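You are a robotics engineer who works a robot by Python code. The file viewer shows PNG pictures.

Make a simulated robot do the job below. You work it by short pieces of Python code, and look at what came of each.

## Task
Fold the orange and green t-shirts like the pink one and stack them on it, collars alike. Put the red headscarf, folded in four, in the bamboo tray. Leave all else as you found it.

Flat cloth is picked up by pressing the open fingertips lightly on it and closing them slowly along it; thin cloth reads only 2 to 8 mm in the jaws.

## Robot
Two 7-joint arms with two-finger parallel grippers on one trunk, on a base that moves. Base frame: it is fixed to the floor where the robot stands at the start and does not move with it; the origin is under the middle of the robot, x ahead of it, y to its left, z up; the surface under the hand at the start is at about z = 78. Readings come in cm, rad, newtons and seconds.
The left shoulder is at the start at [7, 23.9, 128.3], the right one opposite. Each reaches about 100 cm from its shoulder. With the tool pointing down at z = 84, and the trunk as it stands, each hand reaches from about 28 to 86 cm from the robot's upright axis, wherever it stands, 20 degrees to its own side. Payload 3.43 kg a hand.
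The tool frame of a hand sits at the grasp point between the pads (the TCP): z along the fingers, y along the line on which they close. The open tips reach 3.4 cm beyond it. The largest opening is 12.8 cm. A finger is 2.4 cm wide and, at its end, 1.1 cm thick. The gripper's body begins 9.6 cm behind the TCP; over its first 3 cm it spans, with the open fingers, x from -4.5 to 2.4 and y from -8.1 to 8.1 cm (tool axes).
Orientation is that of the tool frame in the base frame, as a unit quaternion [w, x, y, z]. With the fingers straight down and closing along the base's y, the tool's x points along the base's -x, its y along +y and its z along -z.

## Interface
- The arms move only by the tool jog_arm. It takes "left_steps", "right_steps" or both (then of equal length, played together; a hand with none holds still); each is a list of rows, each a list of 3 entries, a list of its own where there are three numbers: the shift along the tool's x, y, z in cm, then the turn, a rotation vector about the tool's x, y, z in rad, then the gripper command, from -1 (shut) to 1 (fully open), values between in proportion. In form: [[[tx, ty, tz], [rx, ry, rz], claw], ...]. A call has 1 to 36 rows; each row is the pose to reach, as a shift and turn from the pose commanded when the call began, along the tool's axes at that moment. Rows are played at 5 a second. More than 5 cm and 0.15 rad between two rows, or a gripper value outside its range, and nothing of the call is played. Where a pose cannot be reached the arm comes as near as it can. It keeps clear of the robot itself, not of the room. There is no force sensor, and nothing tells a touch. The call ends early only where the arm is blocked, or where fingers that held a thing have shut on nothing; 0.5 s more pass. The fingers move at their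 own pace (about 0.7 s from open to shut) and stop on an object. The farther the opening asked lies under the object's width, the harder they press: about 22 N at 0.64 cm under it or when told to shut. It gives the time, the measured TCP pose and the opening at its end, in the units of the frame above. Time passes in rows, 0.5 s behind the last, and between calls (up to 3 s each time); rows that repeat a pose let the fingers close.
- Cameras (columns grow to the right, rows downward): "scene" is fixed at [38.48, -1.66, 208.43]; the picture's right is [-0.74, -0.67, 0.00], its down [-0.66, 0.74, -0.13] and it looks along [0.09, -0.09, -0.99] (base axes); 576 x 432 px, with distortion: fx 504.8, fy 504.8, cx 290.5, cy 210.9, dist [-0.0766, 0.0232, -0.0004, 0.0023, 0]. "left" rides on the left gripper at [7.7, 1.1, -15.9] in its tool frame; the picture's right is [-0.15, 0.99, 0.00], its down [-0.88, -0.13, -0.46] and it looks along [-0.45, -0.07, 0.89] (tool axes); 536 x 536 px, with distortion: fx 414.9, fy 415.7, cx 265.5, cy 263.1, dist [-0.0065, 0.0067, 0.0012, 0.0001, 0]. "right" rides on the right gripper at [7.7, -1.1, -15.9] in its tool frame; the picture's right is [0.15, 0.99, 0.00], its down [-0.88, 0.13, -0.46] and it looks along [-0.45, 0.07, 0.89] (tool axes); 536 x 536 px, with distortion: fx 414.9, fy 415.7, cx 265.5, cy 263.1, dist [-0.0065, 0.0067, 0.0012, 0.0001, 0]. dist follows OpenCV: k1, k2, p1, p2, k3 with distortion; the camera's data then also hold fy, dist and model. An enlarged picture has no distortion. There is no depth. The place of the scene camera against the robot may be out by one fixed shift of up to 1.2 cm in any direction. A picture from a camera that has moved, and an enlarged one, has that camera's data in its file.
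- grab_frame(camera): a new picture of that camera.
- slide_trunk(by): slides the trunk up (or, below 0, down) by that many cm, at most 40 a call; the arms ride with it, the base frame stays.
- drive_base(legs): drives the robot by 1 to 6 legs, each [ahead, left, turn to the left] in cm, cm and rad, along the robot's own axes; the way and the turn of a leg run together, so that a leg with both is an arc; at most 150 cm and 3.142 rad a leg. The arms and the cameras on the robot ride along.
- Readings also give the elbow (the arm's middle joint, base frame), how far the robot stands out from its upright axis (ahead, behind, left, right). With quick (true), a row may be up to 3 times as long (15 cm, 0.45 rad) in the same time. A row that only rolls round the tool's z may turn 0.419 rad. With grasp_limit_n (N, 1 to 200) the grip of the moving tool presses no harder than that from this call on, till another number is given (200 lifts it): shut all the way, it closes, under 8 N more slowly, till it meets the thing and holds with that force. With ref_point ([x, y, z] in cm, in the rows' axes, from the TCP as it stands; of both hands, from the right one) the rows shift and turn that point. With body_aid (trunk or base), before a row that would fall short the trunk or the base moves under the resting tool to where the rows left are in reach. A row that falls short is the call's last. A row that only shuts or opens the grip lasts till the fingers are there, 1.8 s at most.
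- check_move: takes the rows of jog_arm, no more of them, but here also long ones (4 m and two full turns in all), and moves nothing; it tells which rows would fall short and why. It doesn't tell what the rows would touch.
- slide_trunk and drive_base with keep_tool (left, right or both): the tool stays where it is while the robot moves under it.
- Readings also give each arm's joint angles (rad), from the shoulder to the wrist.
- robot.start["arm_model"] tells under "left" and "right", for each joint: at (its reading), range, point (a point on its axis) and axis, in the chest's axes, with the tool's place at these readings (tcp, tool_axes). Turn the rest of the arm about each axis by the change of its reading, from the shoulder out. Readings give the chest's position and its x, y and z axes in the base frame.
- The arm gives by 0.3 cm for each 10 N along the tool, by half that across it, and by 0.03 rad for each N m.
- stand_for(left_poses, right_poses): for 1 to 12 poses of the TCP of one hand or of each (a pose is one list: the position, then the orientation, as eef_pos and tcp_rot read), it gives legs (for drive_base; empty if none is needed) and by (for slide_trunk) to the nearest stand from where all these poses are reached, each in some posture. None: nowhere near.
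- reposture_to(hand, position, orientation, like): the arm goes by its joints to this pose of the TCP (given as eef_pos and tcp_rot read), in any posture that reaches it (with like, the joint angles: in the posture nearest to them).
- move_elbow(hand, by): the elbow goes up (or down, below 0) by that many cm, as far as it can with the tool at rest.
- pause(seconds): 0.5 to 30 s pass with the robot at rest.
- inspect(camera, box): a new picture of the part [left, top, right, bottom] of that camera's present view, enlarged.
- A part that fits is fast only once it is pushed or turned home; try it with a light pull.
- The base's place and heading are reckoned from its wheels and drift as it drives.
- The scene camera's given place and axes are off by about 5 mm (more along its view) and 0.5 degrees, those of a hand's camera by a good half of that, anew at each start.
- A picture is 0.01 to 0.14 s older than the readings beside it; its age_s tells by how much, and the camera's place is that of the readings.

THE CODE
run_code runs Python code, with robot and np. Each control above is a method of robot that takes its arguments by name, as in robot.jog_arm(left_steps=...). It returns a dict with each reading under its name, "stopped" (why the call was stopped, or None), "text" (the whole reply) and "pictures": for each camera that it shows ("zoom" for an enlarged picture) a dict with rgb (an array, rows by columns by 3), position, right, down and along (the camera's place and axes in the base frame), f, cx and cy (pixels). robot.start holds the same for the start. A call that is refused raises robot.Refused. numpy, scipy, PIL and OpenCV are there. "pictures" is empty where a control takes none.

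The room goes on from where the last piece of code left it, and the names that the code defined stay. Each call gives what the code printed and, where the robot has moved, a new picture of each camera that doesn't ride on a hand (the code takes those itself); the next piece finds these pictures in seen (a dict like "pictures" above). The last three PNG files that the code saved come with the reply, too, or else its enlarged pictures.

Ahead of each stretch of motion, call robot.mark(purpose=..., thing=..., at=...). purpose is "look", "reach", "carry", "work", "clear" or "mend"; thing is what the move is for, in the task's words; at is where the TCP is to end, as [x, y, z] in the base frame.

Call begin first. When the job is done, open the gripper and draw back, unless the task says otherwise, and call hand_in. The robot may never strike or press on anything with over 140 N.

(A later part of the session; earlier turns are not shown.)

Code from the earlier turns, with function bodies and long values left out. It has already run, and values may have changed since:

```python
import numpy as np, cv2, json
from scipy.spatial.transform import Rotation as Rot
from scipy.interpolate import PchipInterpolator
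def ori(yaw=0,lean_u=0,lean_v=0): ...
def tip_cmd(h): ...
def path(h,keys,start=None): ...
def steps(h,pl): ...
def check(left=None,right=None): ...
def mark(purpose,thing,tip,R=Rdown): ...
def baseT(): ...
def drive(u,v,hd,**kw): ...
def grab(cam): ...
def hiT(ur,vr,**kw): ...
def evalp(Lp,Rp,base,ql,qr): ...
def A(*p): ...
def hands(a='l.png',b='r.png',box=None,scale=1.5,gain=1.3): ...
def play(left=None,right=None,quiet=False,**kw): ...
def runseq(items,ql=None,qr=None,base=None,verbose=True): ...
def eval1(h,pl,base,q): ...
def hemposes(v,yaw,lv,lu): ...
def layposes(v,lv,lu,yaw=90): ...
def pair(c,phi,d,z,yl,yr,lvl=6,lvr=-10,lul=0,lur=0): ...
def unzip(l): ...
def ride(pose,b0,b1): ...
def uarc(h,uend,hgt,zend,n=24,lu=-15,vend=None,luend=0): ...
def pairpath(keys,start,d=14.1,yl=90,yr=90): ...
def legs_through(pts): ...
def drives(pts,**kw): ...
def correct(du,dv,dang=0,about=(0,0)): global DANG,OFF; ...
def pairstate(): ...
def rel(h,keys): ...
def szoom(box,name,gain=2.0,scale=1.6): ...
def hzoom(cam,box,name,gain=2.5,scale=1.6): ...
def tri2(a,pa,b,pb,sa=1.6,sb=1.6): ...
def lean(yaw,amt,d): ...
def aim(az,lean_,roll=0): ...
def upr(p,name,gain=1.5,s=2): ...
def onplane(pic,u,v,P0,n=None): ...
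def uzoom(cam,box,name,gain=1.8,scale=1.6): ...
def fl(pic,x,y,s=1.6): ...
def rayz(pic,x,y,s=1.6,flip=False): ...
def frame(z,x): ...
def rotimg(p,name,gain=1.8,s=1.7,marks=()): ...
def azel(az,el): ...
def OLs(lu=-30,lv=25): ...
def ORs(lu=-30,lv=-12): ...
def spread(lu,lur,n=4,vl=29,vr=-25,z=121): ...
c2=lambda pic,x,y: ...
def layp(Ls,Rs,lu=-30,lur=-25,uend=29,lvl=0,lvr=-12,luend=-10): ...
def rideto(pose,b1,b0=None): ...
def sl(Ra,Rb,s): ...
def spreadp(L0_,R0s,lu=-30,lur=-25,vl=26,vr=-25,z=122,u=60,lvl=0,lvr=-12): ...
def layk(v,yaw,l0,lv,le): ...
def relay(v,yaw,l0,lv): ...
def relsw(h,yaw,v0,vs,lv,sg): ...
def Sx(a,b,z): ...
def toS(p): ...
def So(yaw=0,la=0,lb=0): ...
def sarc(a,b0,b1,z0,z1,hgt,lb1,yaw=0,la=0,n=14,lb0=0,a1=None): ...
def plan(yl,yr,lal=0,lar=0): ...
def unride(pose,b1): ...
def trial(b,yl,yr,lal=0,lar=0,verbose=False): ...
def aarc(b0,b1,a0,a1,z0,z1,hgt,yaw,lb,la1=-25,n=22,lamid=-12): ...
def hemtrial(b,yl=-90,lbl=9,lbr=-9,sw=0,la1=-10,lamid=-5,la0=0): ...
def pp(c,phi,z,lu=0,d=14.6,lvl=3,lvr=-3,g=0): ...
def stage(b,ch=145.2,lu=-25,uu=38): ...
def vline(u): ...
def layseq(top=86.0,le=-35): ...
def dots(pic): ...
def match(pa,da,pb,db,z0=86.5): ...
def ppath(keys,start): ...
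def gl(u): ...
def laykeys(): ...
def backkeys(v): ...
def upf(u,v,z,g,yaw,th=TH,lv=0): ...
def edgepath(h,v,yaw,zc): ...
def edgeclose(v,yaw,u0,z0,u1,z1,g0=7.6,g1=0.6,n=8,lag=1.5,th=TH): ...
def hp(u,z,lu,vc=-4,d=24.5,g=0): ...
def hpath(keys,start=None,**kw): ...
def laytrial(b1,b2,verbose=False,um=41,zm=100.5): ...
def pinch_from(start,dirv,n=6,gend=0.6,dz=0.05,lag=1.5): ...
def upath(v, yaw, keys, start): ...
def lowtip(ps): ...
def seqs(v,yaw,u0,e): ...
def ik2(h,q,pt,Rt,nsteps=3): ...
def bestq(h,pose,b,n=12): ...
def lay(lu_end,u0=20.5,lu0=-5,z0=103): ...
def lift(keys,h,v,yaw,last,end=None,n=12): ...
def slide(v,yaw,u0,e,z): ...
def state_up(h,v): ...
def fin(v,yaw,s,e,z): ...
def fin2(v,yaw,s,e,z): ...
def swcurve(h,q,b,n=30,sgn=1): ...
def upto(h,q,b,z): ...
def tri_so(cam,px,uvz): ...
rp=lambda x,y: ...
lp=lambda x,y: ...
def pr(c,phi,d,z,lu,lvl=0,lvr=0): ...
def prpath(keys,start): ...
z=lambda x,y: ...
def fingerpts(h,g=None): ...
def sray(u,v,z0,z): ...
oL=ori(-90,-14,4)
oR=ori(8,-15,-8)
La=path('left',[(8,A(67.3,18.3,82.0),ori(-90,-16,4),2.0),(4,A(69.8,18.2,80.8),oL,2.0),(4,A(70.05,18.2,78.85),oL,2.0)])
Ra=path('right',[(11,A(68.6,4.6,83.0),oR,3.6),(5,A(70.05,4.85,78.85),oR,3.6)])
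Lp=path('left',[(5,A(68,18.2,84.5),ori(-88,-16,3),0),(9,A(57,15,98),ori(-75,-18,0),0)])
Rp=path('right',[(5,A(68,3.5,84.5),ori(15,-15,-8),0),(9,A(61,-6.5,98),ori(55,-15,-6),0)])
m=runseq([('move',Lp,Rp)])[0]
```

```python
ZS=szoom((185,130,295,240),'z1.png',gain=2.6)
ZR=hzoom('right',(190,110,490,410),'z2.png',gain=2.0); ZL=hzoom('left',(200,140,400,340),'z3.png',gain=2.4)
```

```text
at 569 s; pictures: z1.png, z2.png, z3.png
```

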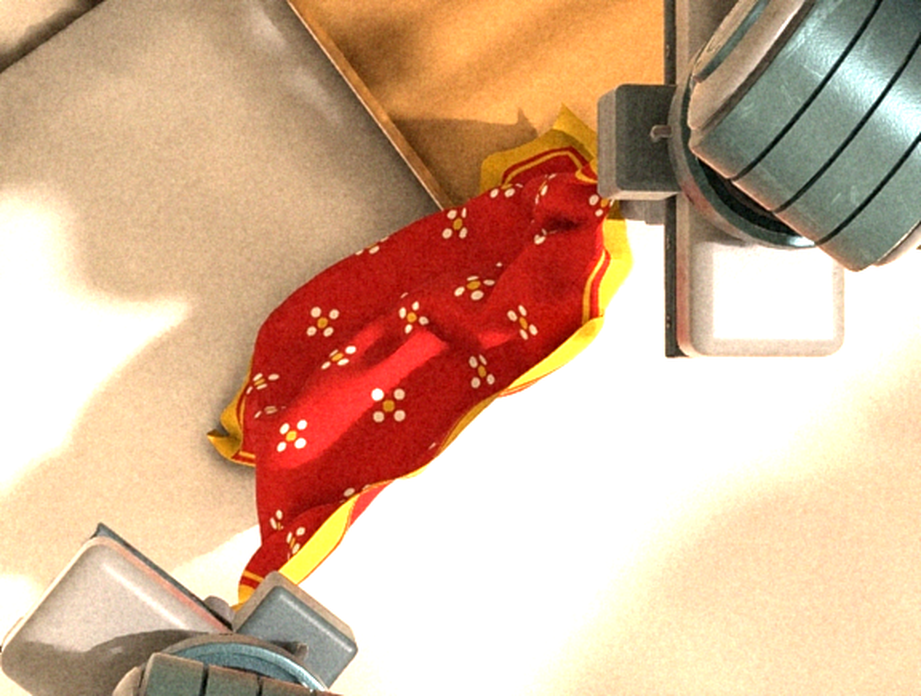

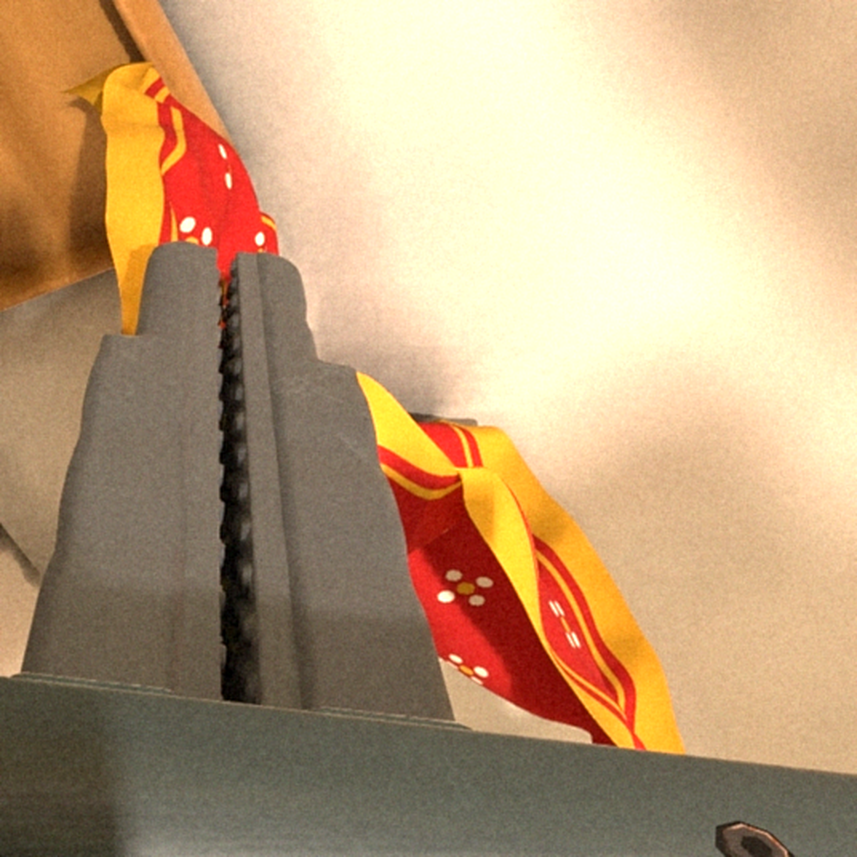

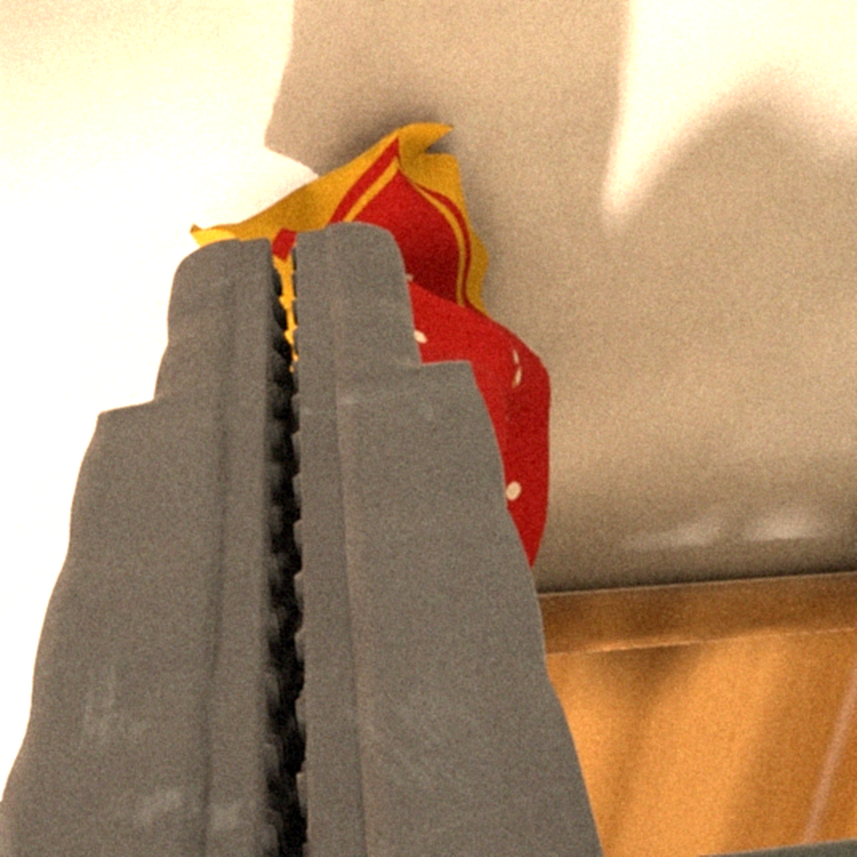

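```python
def prpath(keys,start):
    # key: n,u,v,z,phi,d,lean,outward lean
    ts=np.cumsum([0]+[k[0] for k in keys]); X=np.array([start]+[k[1:] for k in keys],float)
    Y=PchipInterpolator(ts,X)(np.arange(1,ts[-1]+1)); Z=[pr(y[:2],y[3],y[4],y[2],y[5],y[6],-y[6]) for y in Y]
    return [z[0] for z in Z],[z[1] for z in Z]
def nvec(phi): return np.array([np.cos(np.radians(phi)),np.sin(np.radians(phi))])
def plan(C,phi):
    C=np.array(C,float); n1=nvec(phi); T0=C-7.5*n1; F0=C+7.5*n1
    st=(*(T0-4*n1),109,phi,26,-5,0)
    a=prpath([(10,*(F0+1*n1),92,phi,26,0,0),(10,*T0,79.5,phi,26,-30,0),(4,*(T0-3*n1),86,phi,26,-25,0)],st)
    p2=phi+90; n2=nvec(p2); E0=C+13.5*n2; E1=C-13.5*n2
    b=prpath([(8,*(C+6*n2),88,p2,11.6,-8,8),(6,*(C-5*n2),88,p2,11.6,-20,8),(6,*E1,79.5,p2,11.6,-30,8),(4,*(E1-2*n2),84,p2,11.6,-20,8),(4,*E1,78.2,p2,11.6,0,8)],(*E0,78.2,p2,11.6,0,8))
    return st,a,b,pr(E0,p2,11.6,78.2,0,8,-8)
b0=baseT()+(140.2,)
l1,r1=pr((58,-3),5,25,111,-15)
L1=path('left',[(10,)+l1]);R1=path('right',[(10,)+r1])
m,ql1,qr1=runseq([('move',L1,R1)]); print(steps('left',L1),steps('right',R1))
for C,phi in (((43,-3),-45),((43,-5),-40),((43,-5),-55)):
  st,a,b,g2=plan(C,phi); s=pr(st[:2],st[3],st[4],st[2],st[5])
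  for B in [(-15,-20,10),(-15,-22,0),(-20,-22,0),(-20,-20,-10),(-22,-22,10),(-15,-22,-10)]:
    B=B+(140.2,); l2,r2=rideto(l1,B,b0),rideto(r1,B,b0)
    m1,ql,qr=evalp(path('left',[(12,)+s[0]],start=l2),path('right',[(12,)+s[1]],start=r2),B,ql1,qr1)
    m2,ql,qr=evalp(a[0],a[1],B,ql,qr)
    m3,ql,qr=evalp(path('left',[(14,)+g2[0]],start=a[0][-1]),path('right',[(14,)+g2[1]],start=a[1][-1]),B,ql,qr)
    m4,ql,qr=evalp(b[0],b[1],B,ql,qr)
    print(C,phi,B,((l2[0]+r2[0])/2).round(0),[tuple(x.values()) for x in (m1,m2,m3,m4)])
```

```text
move {'ev': 37.0, 'err': 0.002, 'gap': 11.7, 'q4': 1.8} L [ 28.5  34.9 134.9] [ 1.42  0.47 -1.47  1.86  1.23 -1.52 -0.51] R [ 59.6 -48.9 140.5] [ 1.58  0.7  -1.69  2.18  1.26 -1.54  0.25]
(1.42, 0.019) (1.58, 0.071)
(43, -3) -45 (-15, -20, 10, 140.2) [ 43. -16. 111.] [(36.7, 0.002, 14.2, 1.68), (37.3, 0.003, 15.3, 0.69), (36.8, 0.234, 4.2, 0.47), (30.0, 0.196, 6.0, 0.47)]
(43, -3) -45 (-15, -22, 0, 140.2) [ 43. -28. 111.] [(37.2, 0.1, 14.7, 1.81), (37.5, 0.272, 16.0, 1.02), (37.1, 0.478, 10.5, 0.67), (31.2, 0.436, 6.0, 0.66)]
(43, -3) -45 (-20, -22, 0, 140.2) [ 38. -28. 111.] [(34.7, 0.003, 14.7, 1.63), (35.1, 0.261, 14.7, 0.63), (34.6, 0.565, 12.4, 0.59), (28.9, 0.531, 6.0, 0.62)]
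(43, -3) -45 (-20, -20, -10, 140.2) [ 36. -36. 111.] [(37.1, 0.247, 15.0, 1.67), (37.5, 0.502, 16.0, 0.97), (37.1, 0.779, 17.9, 0.75), (31.3, 0.735, 6.0, 0.75)]
(43, -3) -45 (-22, -22, 10, 140.2) [ 36. -18. 111.] [(31.3, 0.002, 14.2, 1.37), (30.2, 0.12, 11.9, 0.3), (29.3, 0.401, 5.4, 0.47), (21.7, 0.361, 5.1, 0.41)]
(43, -3) -45 (-15, -22, -10, 140.2) [ 41. -38. 111.] [(37.9, 0.404, 15.0, 1.8), (37.9, 0.457, 16.0, 1.25), (37.5, 0.726, 17.8, 0.82), (32.5, 0.684, 6.0, 0.81)]
(43, -5) -40 (-15, -20, 10, 140.2) [ 43. -16. 111.] [(36.7, 0.002, 14.5, 1.75), (37.5, 0.003, 16.0, 0.72), (36.9, 0.223, 4.2, 0.47), (28.8, 0.185, 6.0, 0.47)]
(43, -5) -40 (-15, -22, 0, 140.2) [ 43. -28. 111.] [(37.1, 0.002, 14.9, 1.86), (37.6, 0.083, 15.9, 1.04), (37.1, 0.496, 7.6, 0.61), (30.2, 0.456, 6.0, 0.62)]
(43, -5) -40 (-20, -22, 0, 140.2) [ 38. -28. 111.] [(34.8, 0.003, 14.9, 1.71), (35.4, 0.111, 15.6, 0.67), (34.9, 0.574, 9.9, 0.56), (27.9, 0.534, 6.0, 0.57)]
(43, -5) -40 (-20, -20, -10, 140.2) [ 36. -36. 111.] [(37.0, 0.14, 15.0, 1.7), (37.6, 0.393, 16.0, 0.99), (37.1, 0.906, 17.8, 0.69), (30.4, 0.857, 6.0, 0.7)]
(43, -5) -40 (-22, -22, 10, 140.2) [ 36. -18. 111.] [(31.6, 0.002, 14.5, 1.46), (30.1, 0.112, 13.3, 0.38), (29.5, 0.387, 4.4, 0.47), (20.7, 0.348, 4.4, 0.39)]
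(43, -5) -40 (-15, -22, -10, 140.2) [ 41. -38. 111.] [(37.8, 0.256, 15.0, 1.82), (37.9, 0.334, 15.9, 1.26), (37.5, 0.849, 17.0, 0.75), (31.7, 0.798, 6.0, 0.75)]
(43, -5) -55 (-15, -20, 10, 140.2) [ 43. -16. 111.] [(34.0, 0.003, 13.4, 1.56), (34.4, 0.003, 13.8, 0.61), (33.9, 0.168, 4.2, 0.47), (28.8, 0.127, 6.0, 0.47)]
(43, -5) -55 (-15, -22, 0, 140.2) [ 43. -28. 111.] [(34.8, 0.144, 14.1, 1.71), (35.1, 0.3, 15.4, 0.98), (34.7, 0.391, 9.8, 0.63), (29.9, 0.349, 6.0, 0.63)]
(43, -5) -55 (-20, -22, 0, 140.2) [ 38. -28. 111.] [(32.0, 0.137, 14.1, 1.51), (32.1, 0.445, 13.0, 0.56), (31.7, 0.48, 11.9, 0.58), (27.8, 0.439, 6.0, 0.57)]
(43, -5) -55 (-20, -20, -10, 140.2) [ 36. -36. 111.] [(34.6, 0.346, 14.7, 1.59), (35.0, 0.515, 15.3, 0.92), (34.6, 0.744, 18.7, 0.64), (29.9, 0.701, 6.0, 0.65)]
(43, -5) -55 (-22, -22, 10, 140.2) [ 36. -18. 111.] [(29.0, 0.003, 13.4, 1.23), (27.6, 0.139, 9.3, 0.28), (27.0, 0.348, 5.0, 0.37), (20.6, 0.307, 4.7, 0.4)]
(43, -5) -55 (-15, -22, -10, 140.2) [ 41. -38. 111.] [(35.8, 0.432, 14.7, 1.75), (35.9, 0.482, 16.0, 1.22), (35.6, 0.688, 17.9, 0.73), (31.1, 0.653, 6.0, 0.76)]
at 569 s; pictures: none, as the robot has not moved
```

```python
for C,phi in (((42,-9),-45),((42,-9),-55),((42,-8),-65)):
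  st,a,b,g2=plan(C,phi); s=pr(st[:2],st[3],st[4],st[2],st[5])
  for B in [(-15,-20,10),(-15,-20,17),(-12,-20,14),(-12,-21,22),(-16,-16,14)]:
    B=B+(140.2,); l2,r2=rideto(l1,B,b0),rideto(r1,B,b0)
    m1,ql,qr=evalp(path('left',[(12,)+s[0]],start=l2),path('right',[(12,)+s[1]],start=r2),B,ql1,qr1)
    m2,ql,qr=evalp(a[0],a[1],B,ql,qr)
    m3,ql,qr=evalp(path('left',[(14,)+g2[0]],start=a[0][-1]),path('right',[(14,)+g2[1]],start=a[1][-1]),B,ql,qr)
    m4,ql,qr=evalp(b[0],b[1],B,ql,qr)
    print(C,phi,B,((l2[0]+r2[0])/2).round(0),[tuple(x.values()) for x in (m1,m2,m3,m4)])
```

```text
(42, -9) -45 (-15, -20, 10, 140.2) [ 43. -16. 111.] [(34.4, 0.002, 14.2, 1.75), (35.7, 0.003, 15.9, 0.73), (35.1, 0.125, 4.2, 0.46), (26.6, 0.085, 5.7, 0.46)]
(42, -9) -45 (-15, -20, 17, 140.2) [ 42.  -9. 111.] [(33.1, 0.002, 13.7, 1.63), (34.0, 0.091, 15.0, 0.54), (33.4, 0.05, 4.2, 0.45), (24.7, 0.003, 6.0, 0.37)]
(42, -9) -45 (-12, -20, 14, 140.2) [ 46. -12. 111.] [(35.1, 0.002, 13.9, 1.79), (36.3, 0.003, 16.0, 0.83), (35.7, 0.003, 4.2, 0.3), (26.9, 0.003, 6.0, 0.58)]
(42, -9) -45 (-12, -21, 22, 140.2) [ 44.  -5. 111.] [(33.9, 0.022, 13.2, 1.66), (32.8, 0.099, 14.7, 0.72), (32.2, 0.003, 4.2, 0.7), (22.7, 0.003, 6.0, 0.84)]
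(42, -9) -45 (-16, -16, 14, 140.2) [ 42.  -8. 111.] [(35.1, 0.002, 13.9, 1.65), (36.5, 0.09, 15.6, 0.62), (35.8, 0.053, 4.2, 0.42), (26.2, 0.003, 6.0, 0.3)]
(42, -9) -55 (-15, -20, 10, 140.2) [ 43. -16. 111.] [(32.6, 0.002, 13.4, 1.62), (33.6, 0.003, 14.6, 0.65), (33.1, 0.082, 4.2, 0.33), (26.5, 0.041, 6.0, 0.33)]
(42, -9) -55 (-15, -20, 17, 140.2) [ 42.  -9. 111.] [(32.5, 0.002, 12.8, 1.49), (31.9, 0.148, 13.7, 0.58), (31.4, 0.012, 4.2, 0.37), (25.5, 0.003, 6.0, 0.56)]
(42, -9) -55 (-12, -20, 14, 140.2) [ 46. -12. 111.] [(33.3, 0.003, 13.1, 1.67), (34.3, 0.003, 15.2, 0.77), (33.8, 0.002, 4.2, 0.52), (26.9, 0.003, 6.0, 0.7)]
(42, -9) -55 (-12, -21, 22, 140.2) [ 44.  -5. 111.] [(33.7, 0.002, 12.2, 1.52), (31.5, 0.165, 14.0, 0.68), (31.0, 0.003, 4.2, 0.8), (25.1, 0.003, 6.0, 0.92)]
(42, -9) -55 (-16, -16, 14, 140.2) [ 42.  -8. 111.] [(34.6, 0.002, 13.0, 1.51), (34.4, 0.148, 14.0, 0.54), (33.8, 0.018, 4.2, 0.33), (26.7, 0.003, 6.0, 0.51)]
(42, -8) -65 (-15, -20, 10, 140.2) [ 43. -16. 111.] [(31.0, 0.003, 12.5, 1.48), (31.0, 0.021, 11.4, 0.63), (30.6, 0.052, 4.2, 0.28), (27.7, 0.01, 6.0, 0.28)]
(42, -8) -65 (-15, -20, 17, 140.2) [ 42.  -9. 111.] [(32.3, 0.002, 11.7, 1.35), (28.4, 0.136, 9.2, 0.58), (28.1, 0.003, 4.2, 0.48), (26.5, 0.003, 6.0, 0.68)]
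(42, -8) -65 (-12, -20, 14, 140.2) [ 46. -12. 111.] [(32.1, 0.003, 12.0, 1.54), (31.9, 0.003, 11.8, 0.75), (31.5, 0.002, 4.2, 0.65), (28.0, 0.003, 6.0, 0.8)]
(42, -8) -65 (-12, -21, 22, 140.2) [ 44.  -5. 111.] [(33.6, 0.003, 11.1, 1.38), (28.4, 0.236, 9.3, 0.71), (28.0, 0.003, 4.2, 0.7), (26.5, 0.002, 6.0, 0.83)]
(42, -8) -65 (-16, -16, 14, 140.2) [ 42.  -8. 111.] [(34.5, 0.002, 12.0, 1.37), (31.3, 0.14, 11.1, 0.56), (30.8, 0.003, 4.2, 0.4), (27.6, 0.003, 6.0, 0.63)]
at 569 s; pictures: none, as the robot has not moved
```

```python
if play(L1,R1,quiet=True):
    drive(-12,-20,14)
Lc,Rc=hands(gain=1.5); hiT((25,70),(-35,15),s=18,name='sc.png',gain=1.6,z=110)
```

```text
t 573.9 stopped None base [-14.51, -16.08, 0.035] chest z 140.31
left tip [ 46.6    1.05 110.87] err [0. 0. 0.] rot err 0.0 open 0.16 elbow [ 22.6  31.1 135. ] q [1.428, 0.487, -1.466, 1.911, 1.229, -1.522, -0.482]
right tip [ 44.89 -23.89 110.9 ] err [0. 0. 0.] rot err 0.0 open 0.19 elbow [ 41.2 -56.9 140.5] q [1.587, 0.689, -1.686, 2.218, 1.264, -1.557, 0.297]
baseT [-11.5 -19.8  14.4]
at 575 s; pictures: scene, hands.png, sc.png
```

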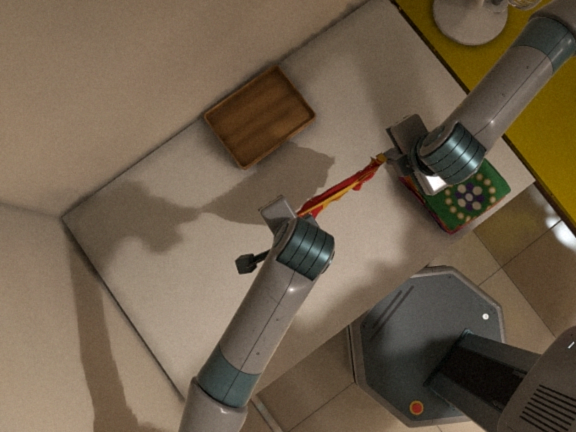

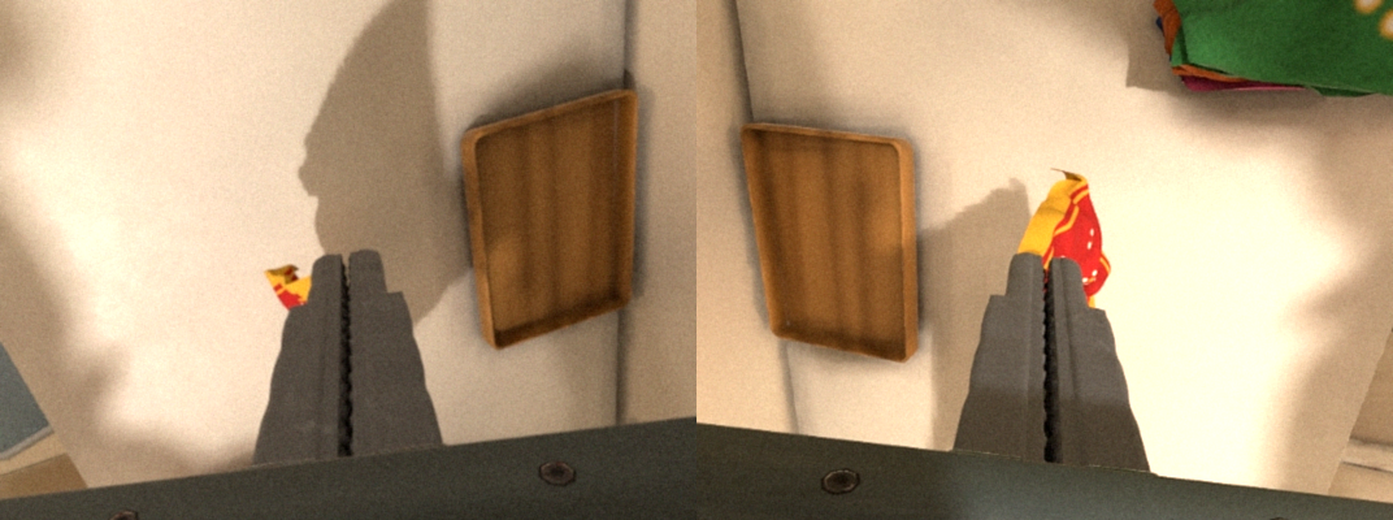

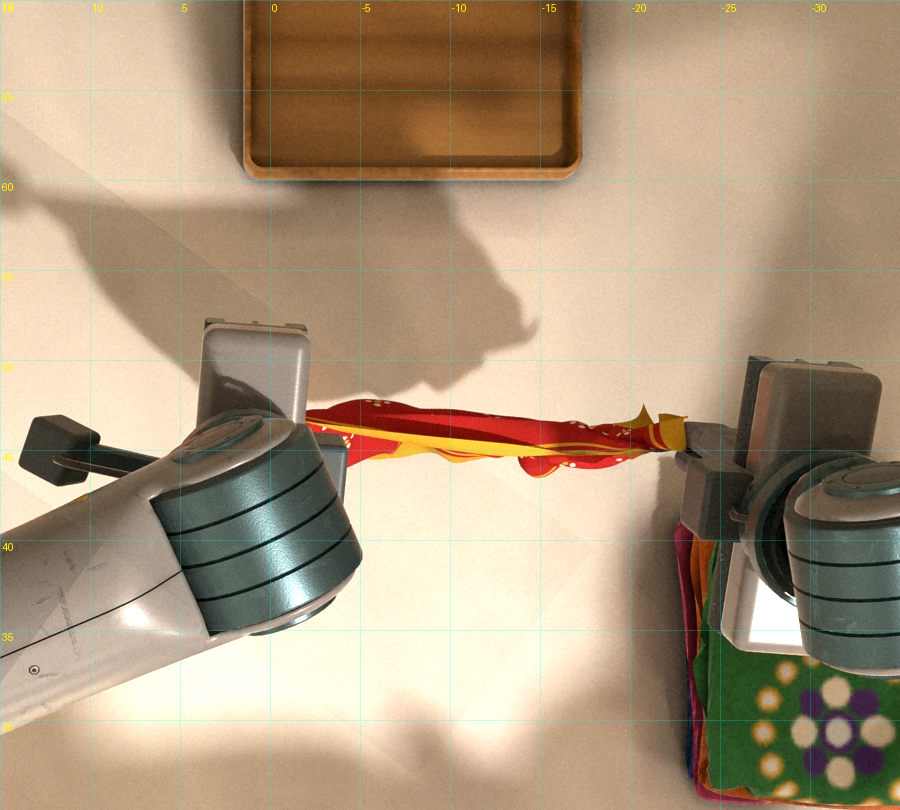

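```python
ZS=szoom((285,125,405,245),'z1.png',gain=2.2)
ZR=hzoom('right',(220,110,350,240),'z2.png',gain=1.5); ZL=hzoom('left',(180,170,280,270),'z3.png',gain=1.5)
Sc=grab('scene')
print(tri_so(Rc,rp(1051,170),(47.5,-20.7,110)))
```

```text
(array([ 49.3 , -25.72,  91.58]), [0.03, 0.03])
at 575 s; pictures: z1.png, z2.png, z3.png
```

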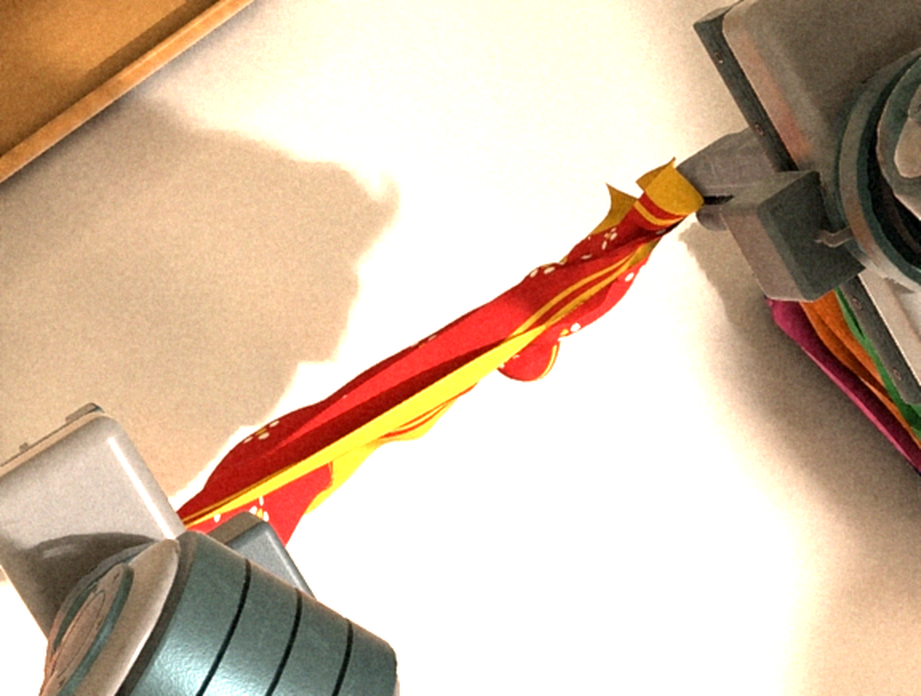

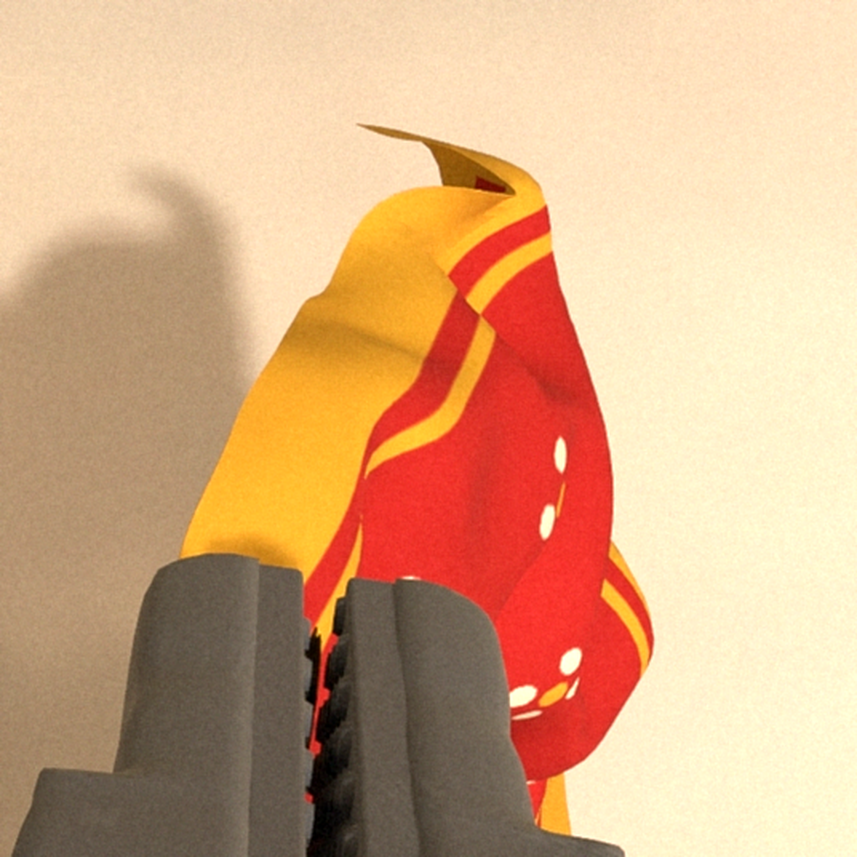

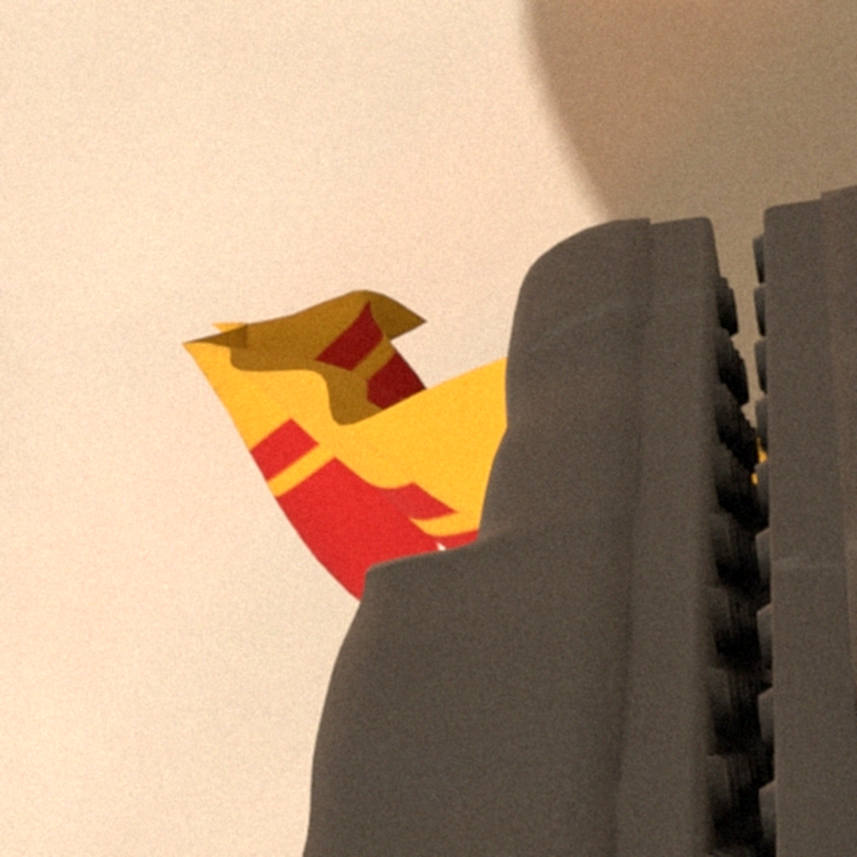

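```python
pl_,pr_=tip_cmd('left')[0],tip_cmd('right')[0]; c_=(pl_+pr_)/2; ph=np.degrees(np.arctan2(-(pl_-pr_)[0],(pl_-pr_)[1])); d_=np.linalg.norm(pl_-pr_); print(c_,ph,d_)
st=(c_[0],c_[1],c_[2],ph,25,-15,0)
for C,phi in (((43,-6),35),((43,-7),25),((43,-8),30)):
    C=np.array(C,float); n=nvec(phi)
    keys=[(9,*(C+16*n),106,phi,25,-15,0),(4,*(C+12*n),99.5,phi,25,-18,0),(8,*(C-2*n),86.5,phi,25,-25,0),(5,*(C-9*n),81,phi,25,-30,0),(4,*(C-13*n),79.6,phi,25,-32,0)]
    Ly,Ry=prpath(keys,st); print(C,phi,steps('left',Ly),steps('right',Ry)); runseq([('move',Ly[:9],Ry[:9]),('move',Ly[9:],Ry[9:])])
```

```text
[ 45.74 -11.42 110.89] -3.9225820243808687 24.997198269106576
[43. -6.] 35 (2.98, 0.124) (4.82, 0.127)
move {'ev': 33.9, 'err': 0.003, 'gap': 15.0, 'q4': 1.31} L [ 19.8  33.8 132.4] [ 1.35  0.56 -1.47  1.72  1.12 -1.56 -0.06] R [ 43.5 -41.4 137. ] [ 1.49  0.33 -1.68  1.31  1.37 -1.22 -0.91]
move {'ev': 33.8, 'err': 0.003, 'gap': 15.0, 'q4': 1.33} L [ 13.8  21.7 109.6] [ 0.77  0.3  -1.92  1.98  0.19 -1.79  0.66] R [ 31.2 -61.7 118.1] [ 0.86  0.76 -1.86  2.    0.1  -1.   -0.13]
[43. -7.] 25 (2.66, 0.092) (4.36, 0.095)
move {'ev': 31.9, 'err': 0.003, 'gap': 15.0, 'q4': 1.43} L [ 21.7  31.7 132.6] [ 1.36  0.5  -1.48  1.62  1.14 -1.5  -0.26] R [ 43.3 -45.3 137.3] [ 1.5   0.42 -1.69  1.43  1.33 -1.25 -0.69]
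move {'ev': 32.2, 'err': 0.003, 'gap': 15.0, 'q4': 1.44} L [ 11.7  25.7 110.3] [ 0.76  0.41 -1.91  2.03  0.1  -1.67  0.47] R [ 31.7 -59.4 116.9] [ 0.86  0.7  -1.94  2.06  0.04 -1.21  0.11]
[43. -8.] 30 (2.62, 0.108) (4.45, 0.111)
move {'ev': 32.2, 'err': 0.003, 'gap': 15.0, 'q4': 1.4} L [ 21.4  32.  132.4] [ 1.36  0.51 -1.48  1.68  1.13 -1.54 -0.13] R [ 43.4 -44.8 137.2] [ 1.5   0.41 -1.68  1.4   1.35 -1.23 -0.8 ]
move {'ev': 32.0, 'err': 0.003, 'gap': 15.0, 'q4': 1.41} L [ 13.6  22.2 109.7] [ 0.77  0.32 -1.93  1.99  0.16 -1.75  0.59] R [ 30.7 -62.2 117.9] [ 0.84  0.77 -1.89  2.04  0.05 -1.09 -0.02]
at 575 s; pictures: none, as the robot has not moved
```

```python
C=np.array((43,-4.)); phi=35; n=nvec(phi)
keys=[(12,*(C+17*n),106,phi,25,-15,0),(4,*(C+13*n),99.5,phi,25,-17,0),(8,*(C-1*n),86.5,phi,25,-20,0),(5,*(C-8.5*n),81,phi,25,-22,0),(4,*(C-12.5*n),79.2,phi,25,-23,0)]
Ly,Ry=prpath(keys,st); print(steps('left',Ly),steps('right',Ry)); m=runseq([('move',Ly,Ry)])[0]
if m['ev']<37 and m['err']<0.05:
    mark('work','red headscarf',Ly[-1][0],Ly[-1][1])
    play(Ly,Ry); Lc,Rc=hands(gain=1.4); hiT((18,70),(-30,22),s=18,name='sc.png',gain=1.5,z=78.5)
```

```text
(2.87, 0.097) (4.25, 0.099)
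move {'ev': 34.8, 'err': 0.003, 'gap': 15.0, 'q4': 1.21} L [ 12.8  25.8 111.3] [ 0.79  0.41 -1.83  2.    0.34 -1.64  0.56] R [ 34.6 -57.3 119.6] [ 0.97  0.66 -1.9   1.93  0.4  -1.03 -0.22]
t 582.5 stopped None base [-14.5, -16.09, 0.035] chest z 140.31
left tip [25.57 -0.95 79.23] err [-0.02 -0.02  0.03] rot err 0.003 open 0.16 elbow [ 12.4  25.8 111.1] q [0.78, 0.422, -1.82, 2.019, 0.318, -1.655, 0.552]
right tip [ 39.89 -21.37  79.3 ] err [-0.04  0.04  0.1 ] rot err 0.004 open 0.19 elbow [ 34.9 -57.6 119.2] q [0.967, 0.66, -1.887, 1.95, 0.393, -1.058, -0.218]
at 583 s; pictures: scene, hands.png, sc.png
```

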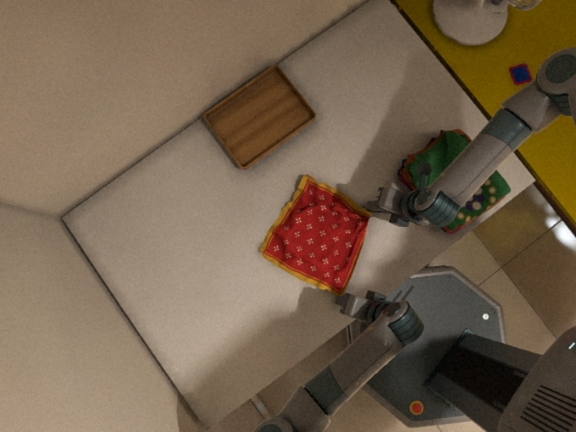

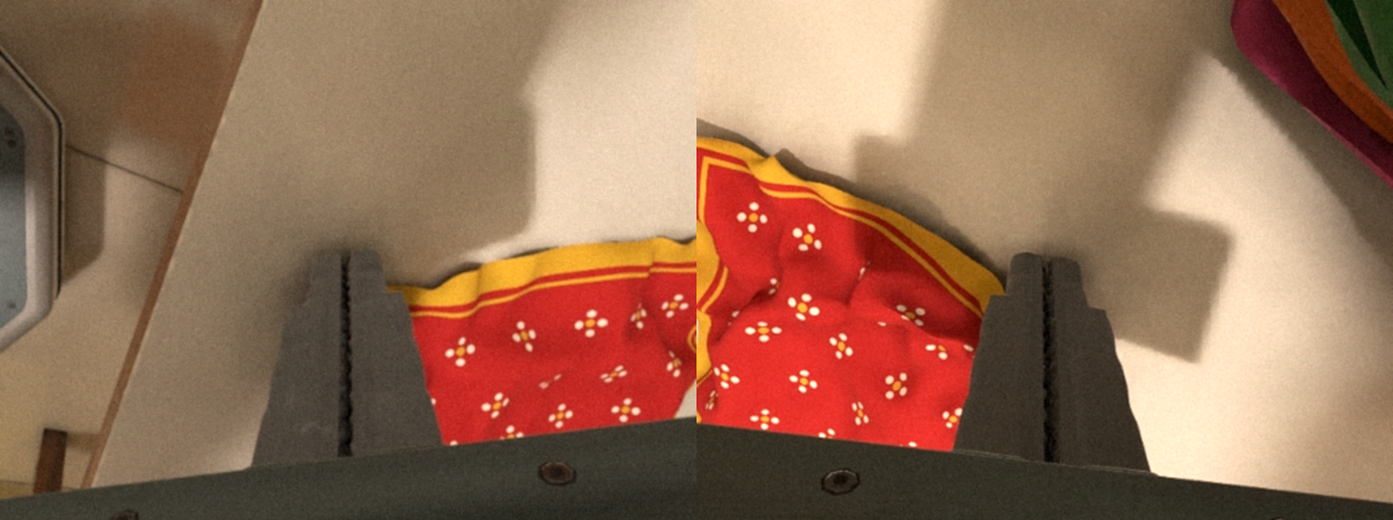

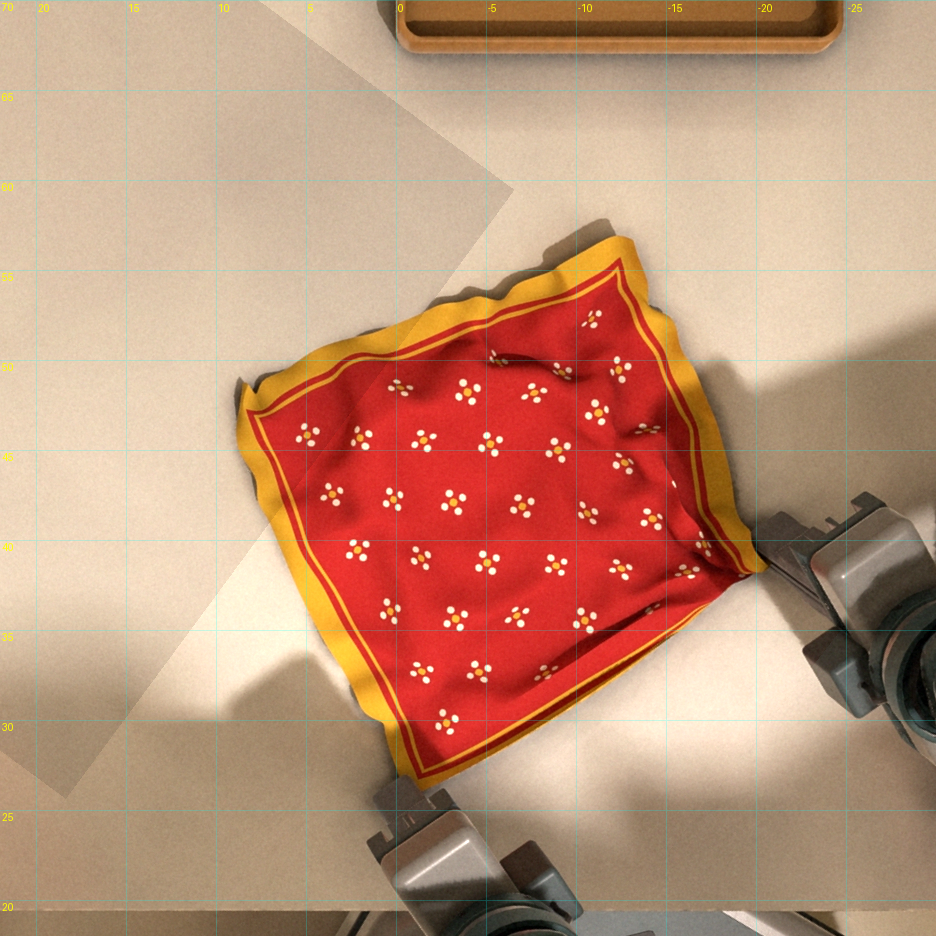

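```python
ZS=szoom((320,165,400,245),'z1.png',gain=2.4); ZS2=szoom((295,250,375,330),'z2.png',gain=2.4)
hiT((22,62),(-26,14),s=24,name='z3.png',gain=1.7,z=78.5,grid=2)
```

```text
at 583 s; pictures: z1.png, z2.png, z3.png
```

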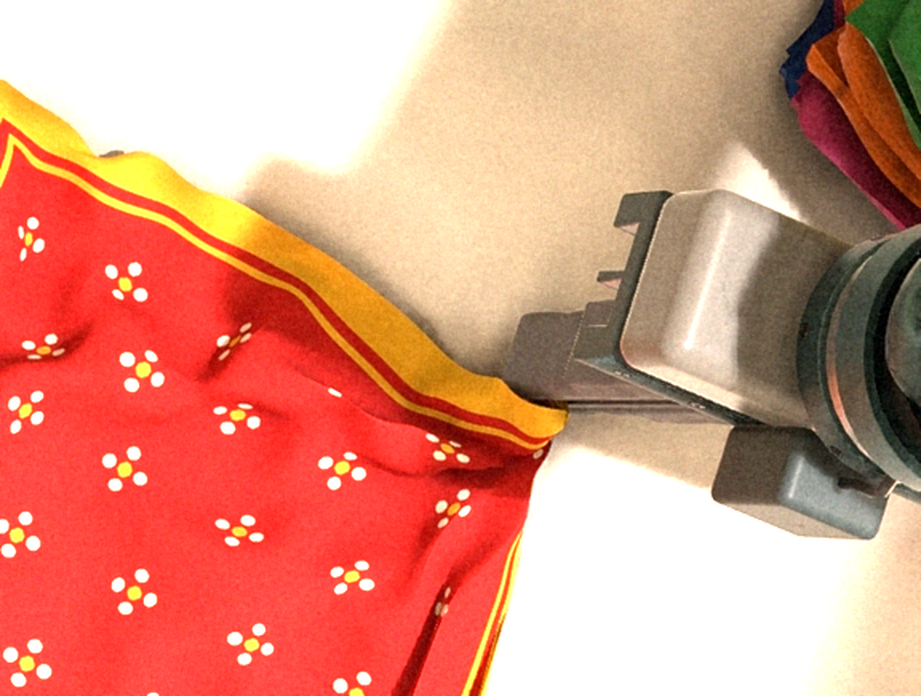

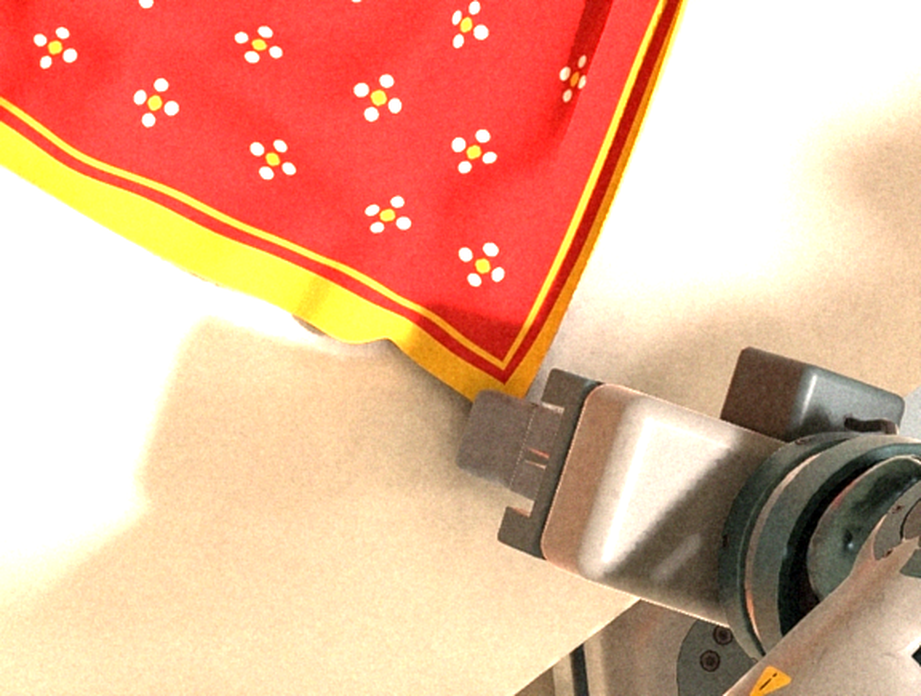

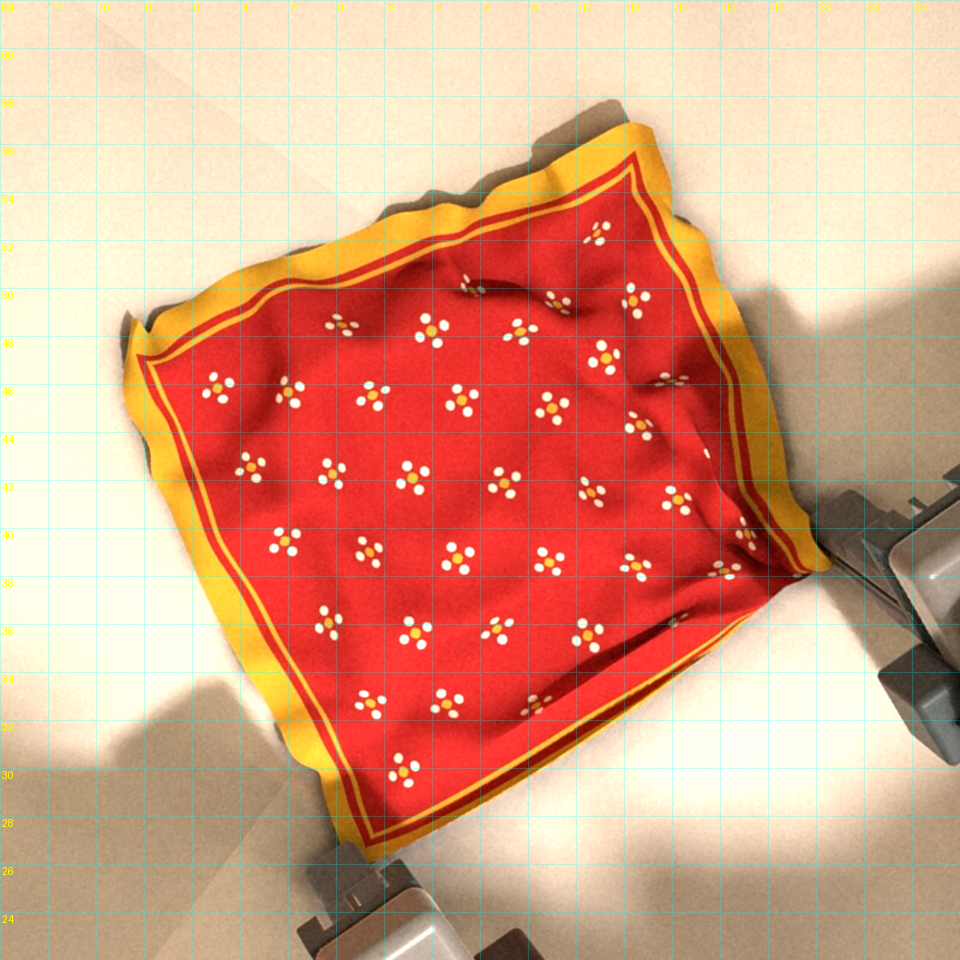

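```python
PH=21.0
def Ko(yaw,la=0,lb=0): return Rot.from_euler('z',PH,degrees=True).as_matrix()@ori(yaw,la,lb)   # a along the side edges (away), b to the left
ea=np.r_[nvec(PH),0]; eb=np.r_[nvec(PH+90),0]
pl_,Rl_=tip_cmd('left'); pr_,Rr_=tip_cmd('right'); n3=np.r_[nvec(35),0]
cFR=A(56.9,-13.0,78.05)
preL=(cFR-1.5*ea+1.2*eb+A(0,0,6.5),Ko(-180,-12,0),3.0)
Lp=path('left',[(3,pl_-0.6*n3+A(0,0,0.1),Rl_,2.0),(4,pl_-0.6*n3+A(0,0,5),ori(-70,-20,0),2.4),(7,A(42,-1,89),ori(-115,-15,0),3.0),(7,)+preL])
Rp=path('right',[(4,pr_,Rr_,0),(15,pr_+A(-0.3,0.3,0.6),Ko(0,0,0),0),(2,None,None,0)])
print(steps('left',Lp),steps('right',Rp)); m=runseq([('move',Lp,Rp)])[0]; check(Lp,Rp)
```

```text
(3.32, 0.113) (0.14, 0.123)
move {'ev': 31.8, 'err': 0.003, 'gap': 2.8, 'q4': 0.99} L [ 29.6   7.4 127.1] [ 1.28 -0.12 -2.02  0.99  1.31 -1.03 -1.72] R [ 31.  -53.3 112.4] [ 0.73  0.54 -1.32  1.72  0.85 -1.47  1.02]
every row is in reach {'left': (3.32, 0.113), 'right': (0.14, 0.123)}
at 583 s; pictures: scene
```

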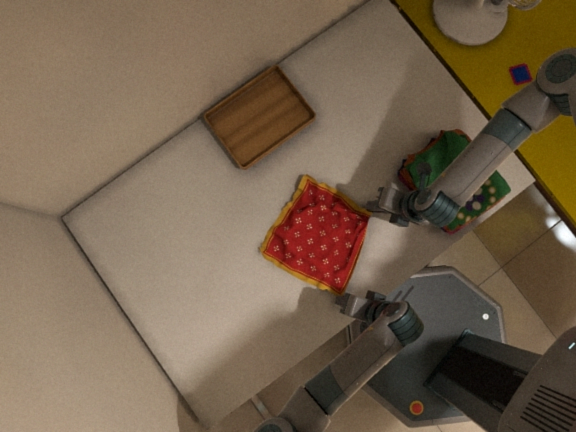

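```python
Rp=path('right',[(4,pr_,Rr_,0),(15,pr_+A(-0.3,0.3,0.6),Ko(0,-10,0),0),(2,None,None,0)])
m=runseq([('move',Lp,Rp)])[0]; print(steps('right',Rp))
if m['gap']>3 and m['err']<0.05:
    mark('reach','red headscarf',cFR,preL[1])
    play(Lp,Rp); Lc,Rc=hands(gain=1.4); hiT((18,70),(-30,22),s=18,name='sc.png',gain=1.5,z=78.5)
```

```text
move {'ev': 31.8, 'err': 0.003, 'gap': 7.4, 'q4': 0.99} L [ 29.6   7.4 127.1] [ 1.28 -0.12 -2.02  0.99  1.31 -1.03 -1.72] R [ 28.6 -55.6 111.1] [ 0.65  0.58 -1.3   1.85  0.62 -1.42  1.09]
(0.11, 0.121)
t 587.3 stopped None base [-14.5, -16.09, 0.035] chest z 140.29
left tip [ 55.06 -12.46  84.64] err [-0.01 -0.04  0.09] rot err 0.005 open 2.94 elbow [ 29.9   8.2 127.4] q [1.293, -0.089, -2.009, 1.058, 1.278, -1.037, -1.691]
right tip [ 39.56 -21.09  79.82] err [-0.07  0.02  0.02] rot err 0.007 open 0.19 elbow [ 28.6 -55.9 110.6] q [0.639, 0.574, -1.3, 1.871, 0.599, -1.438, 1.108]
at 588 s; pictures: scene, hands.png, sc.png
```

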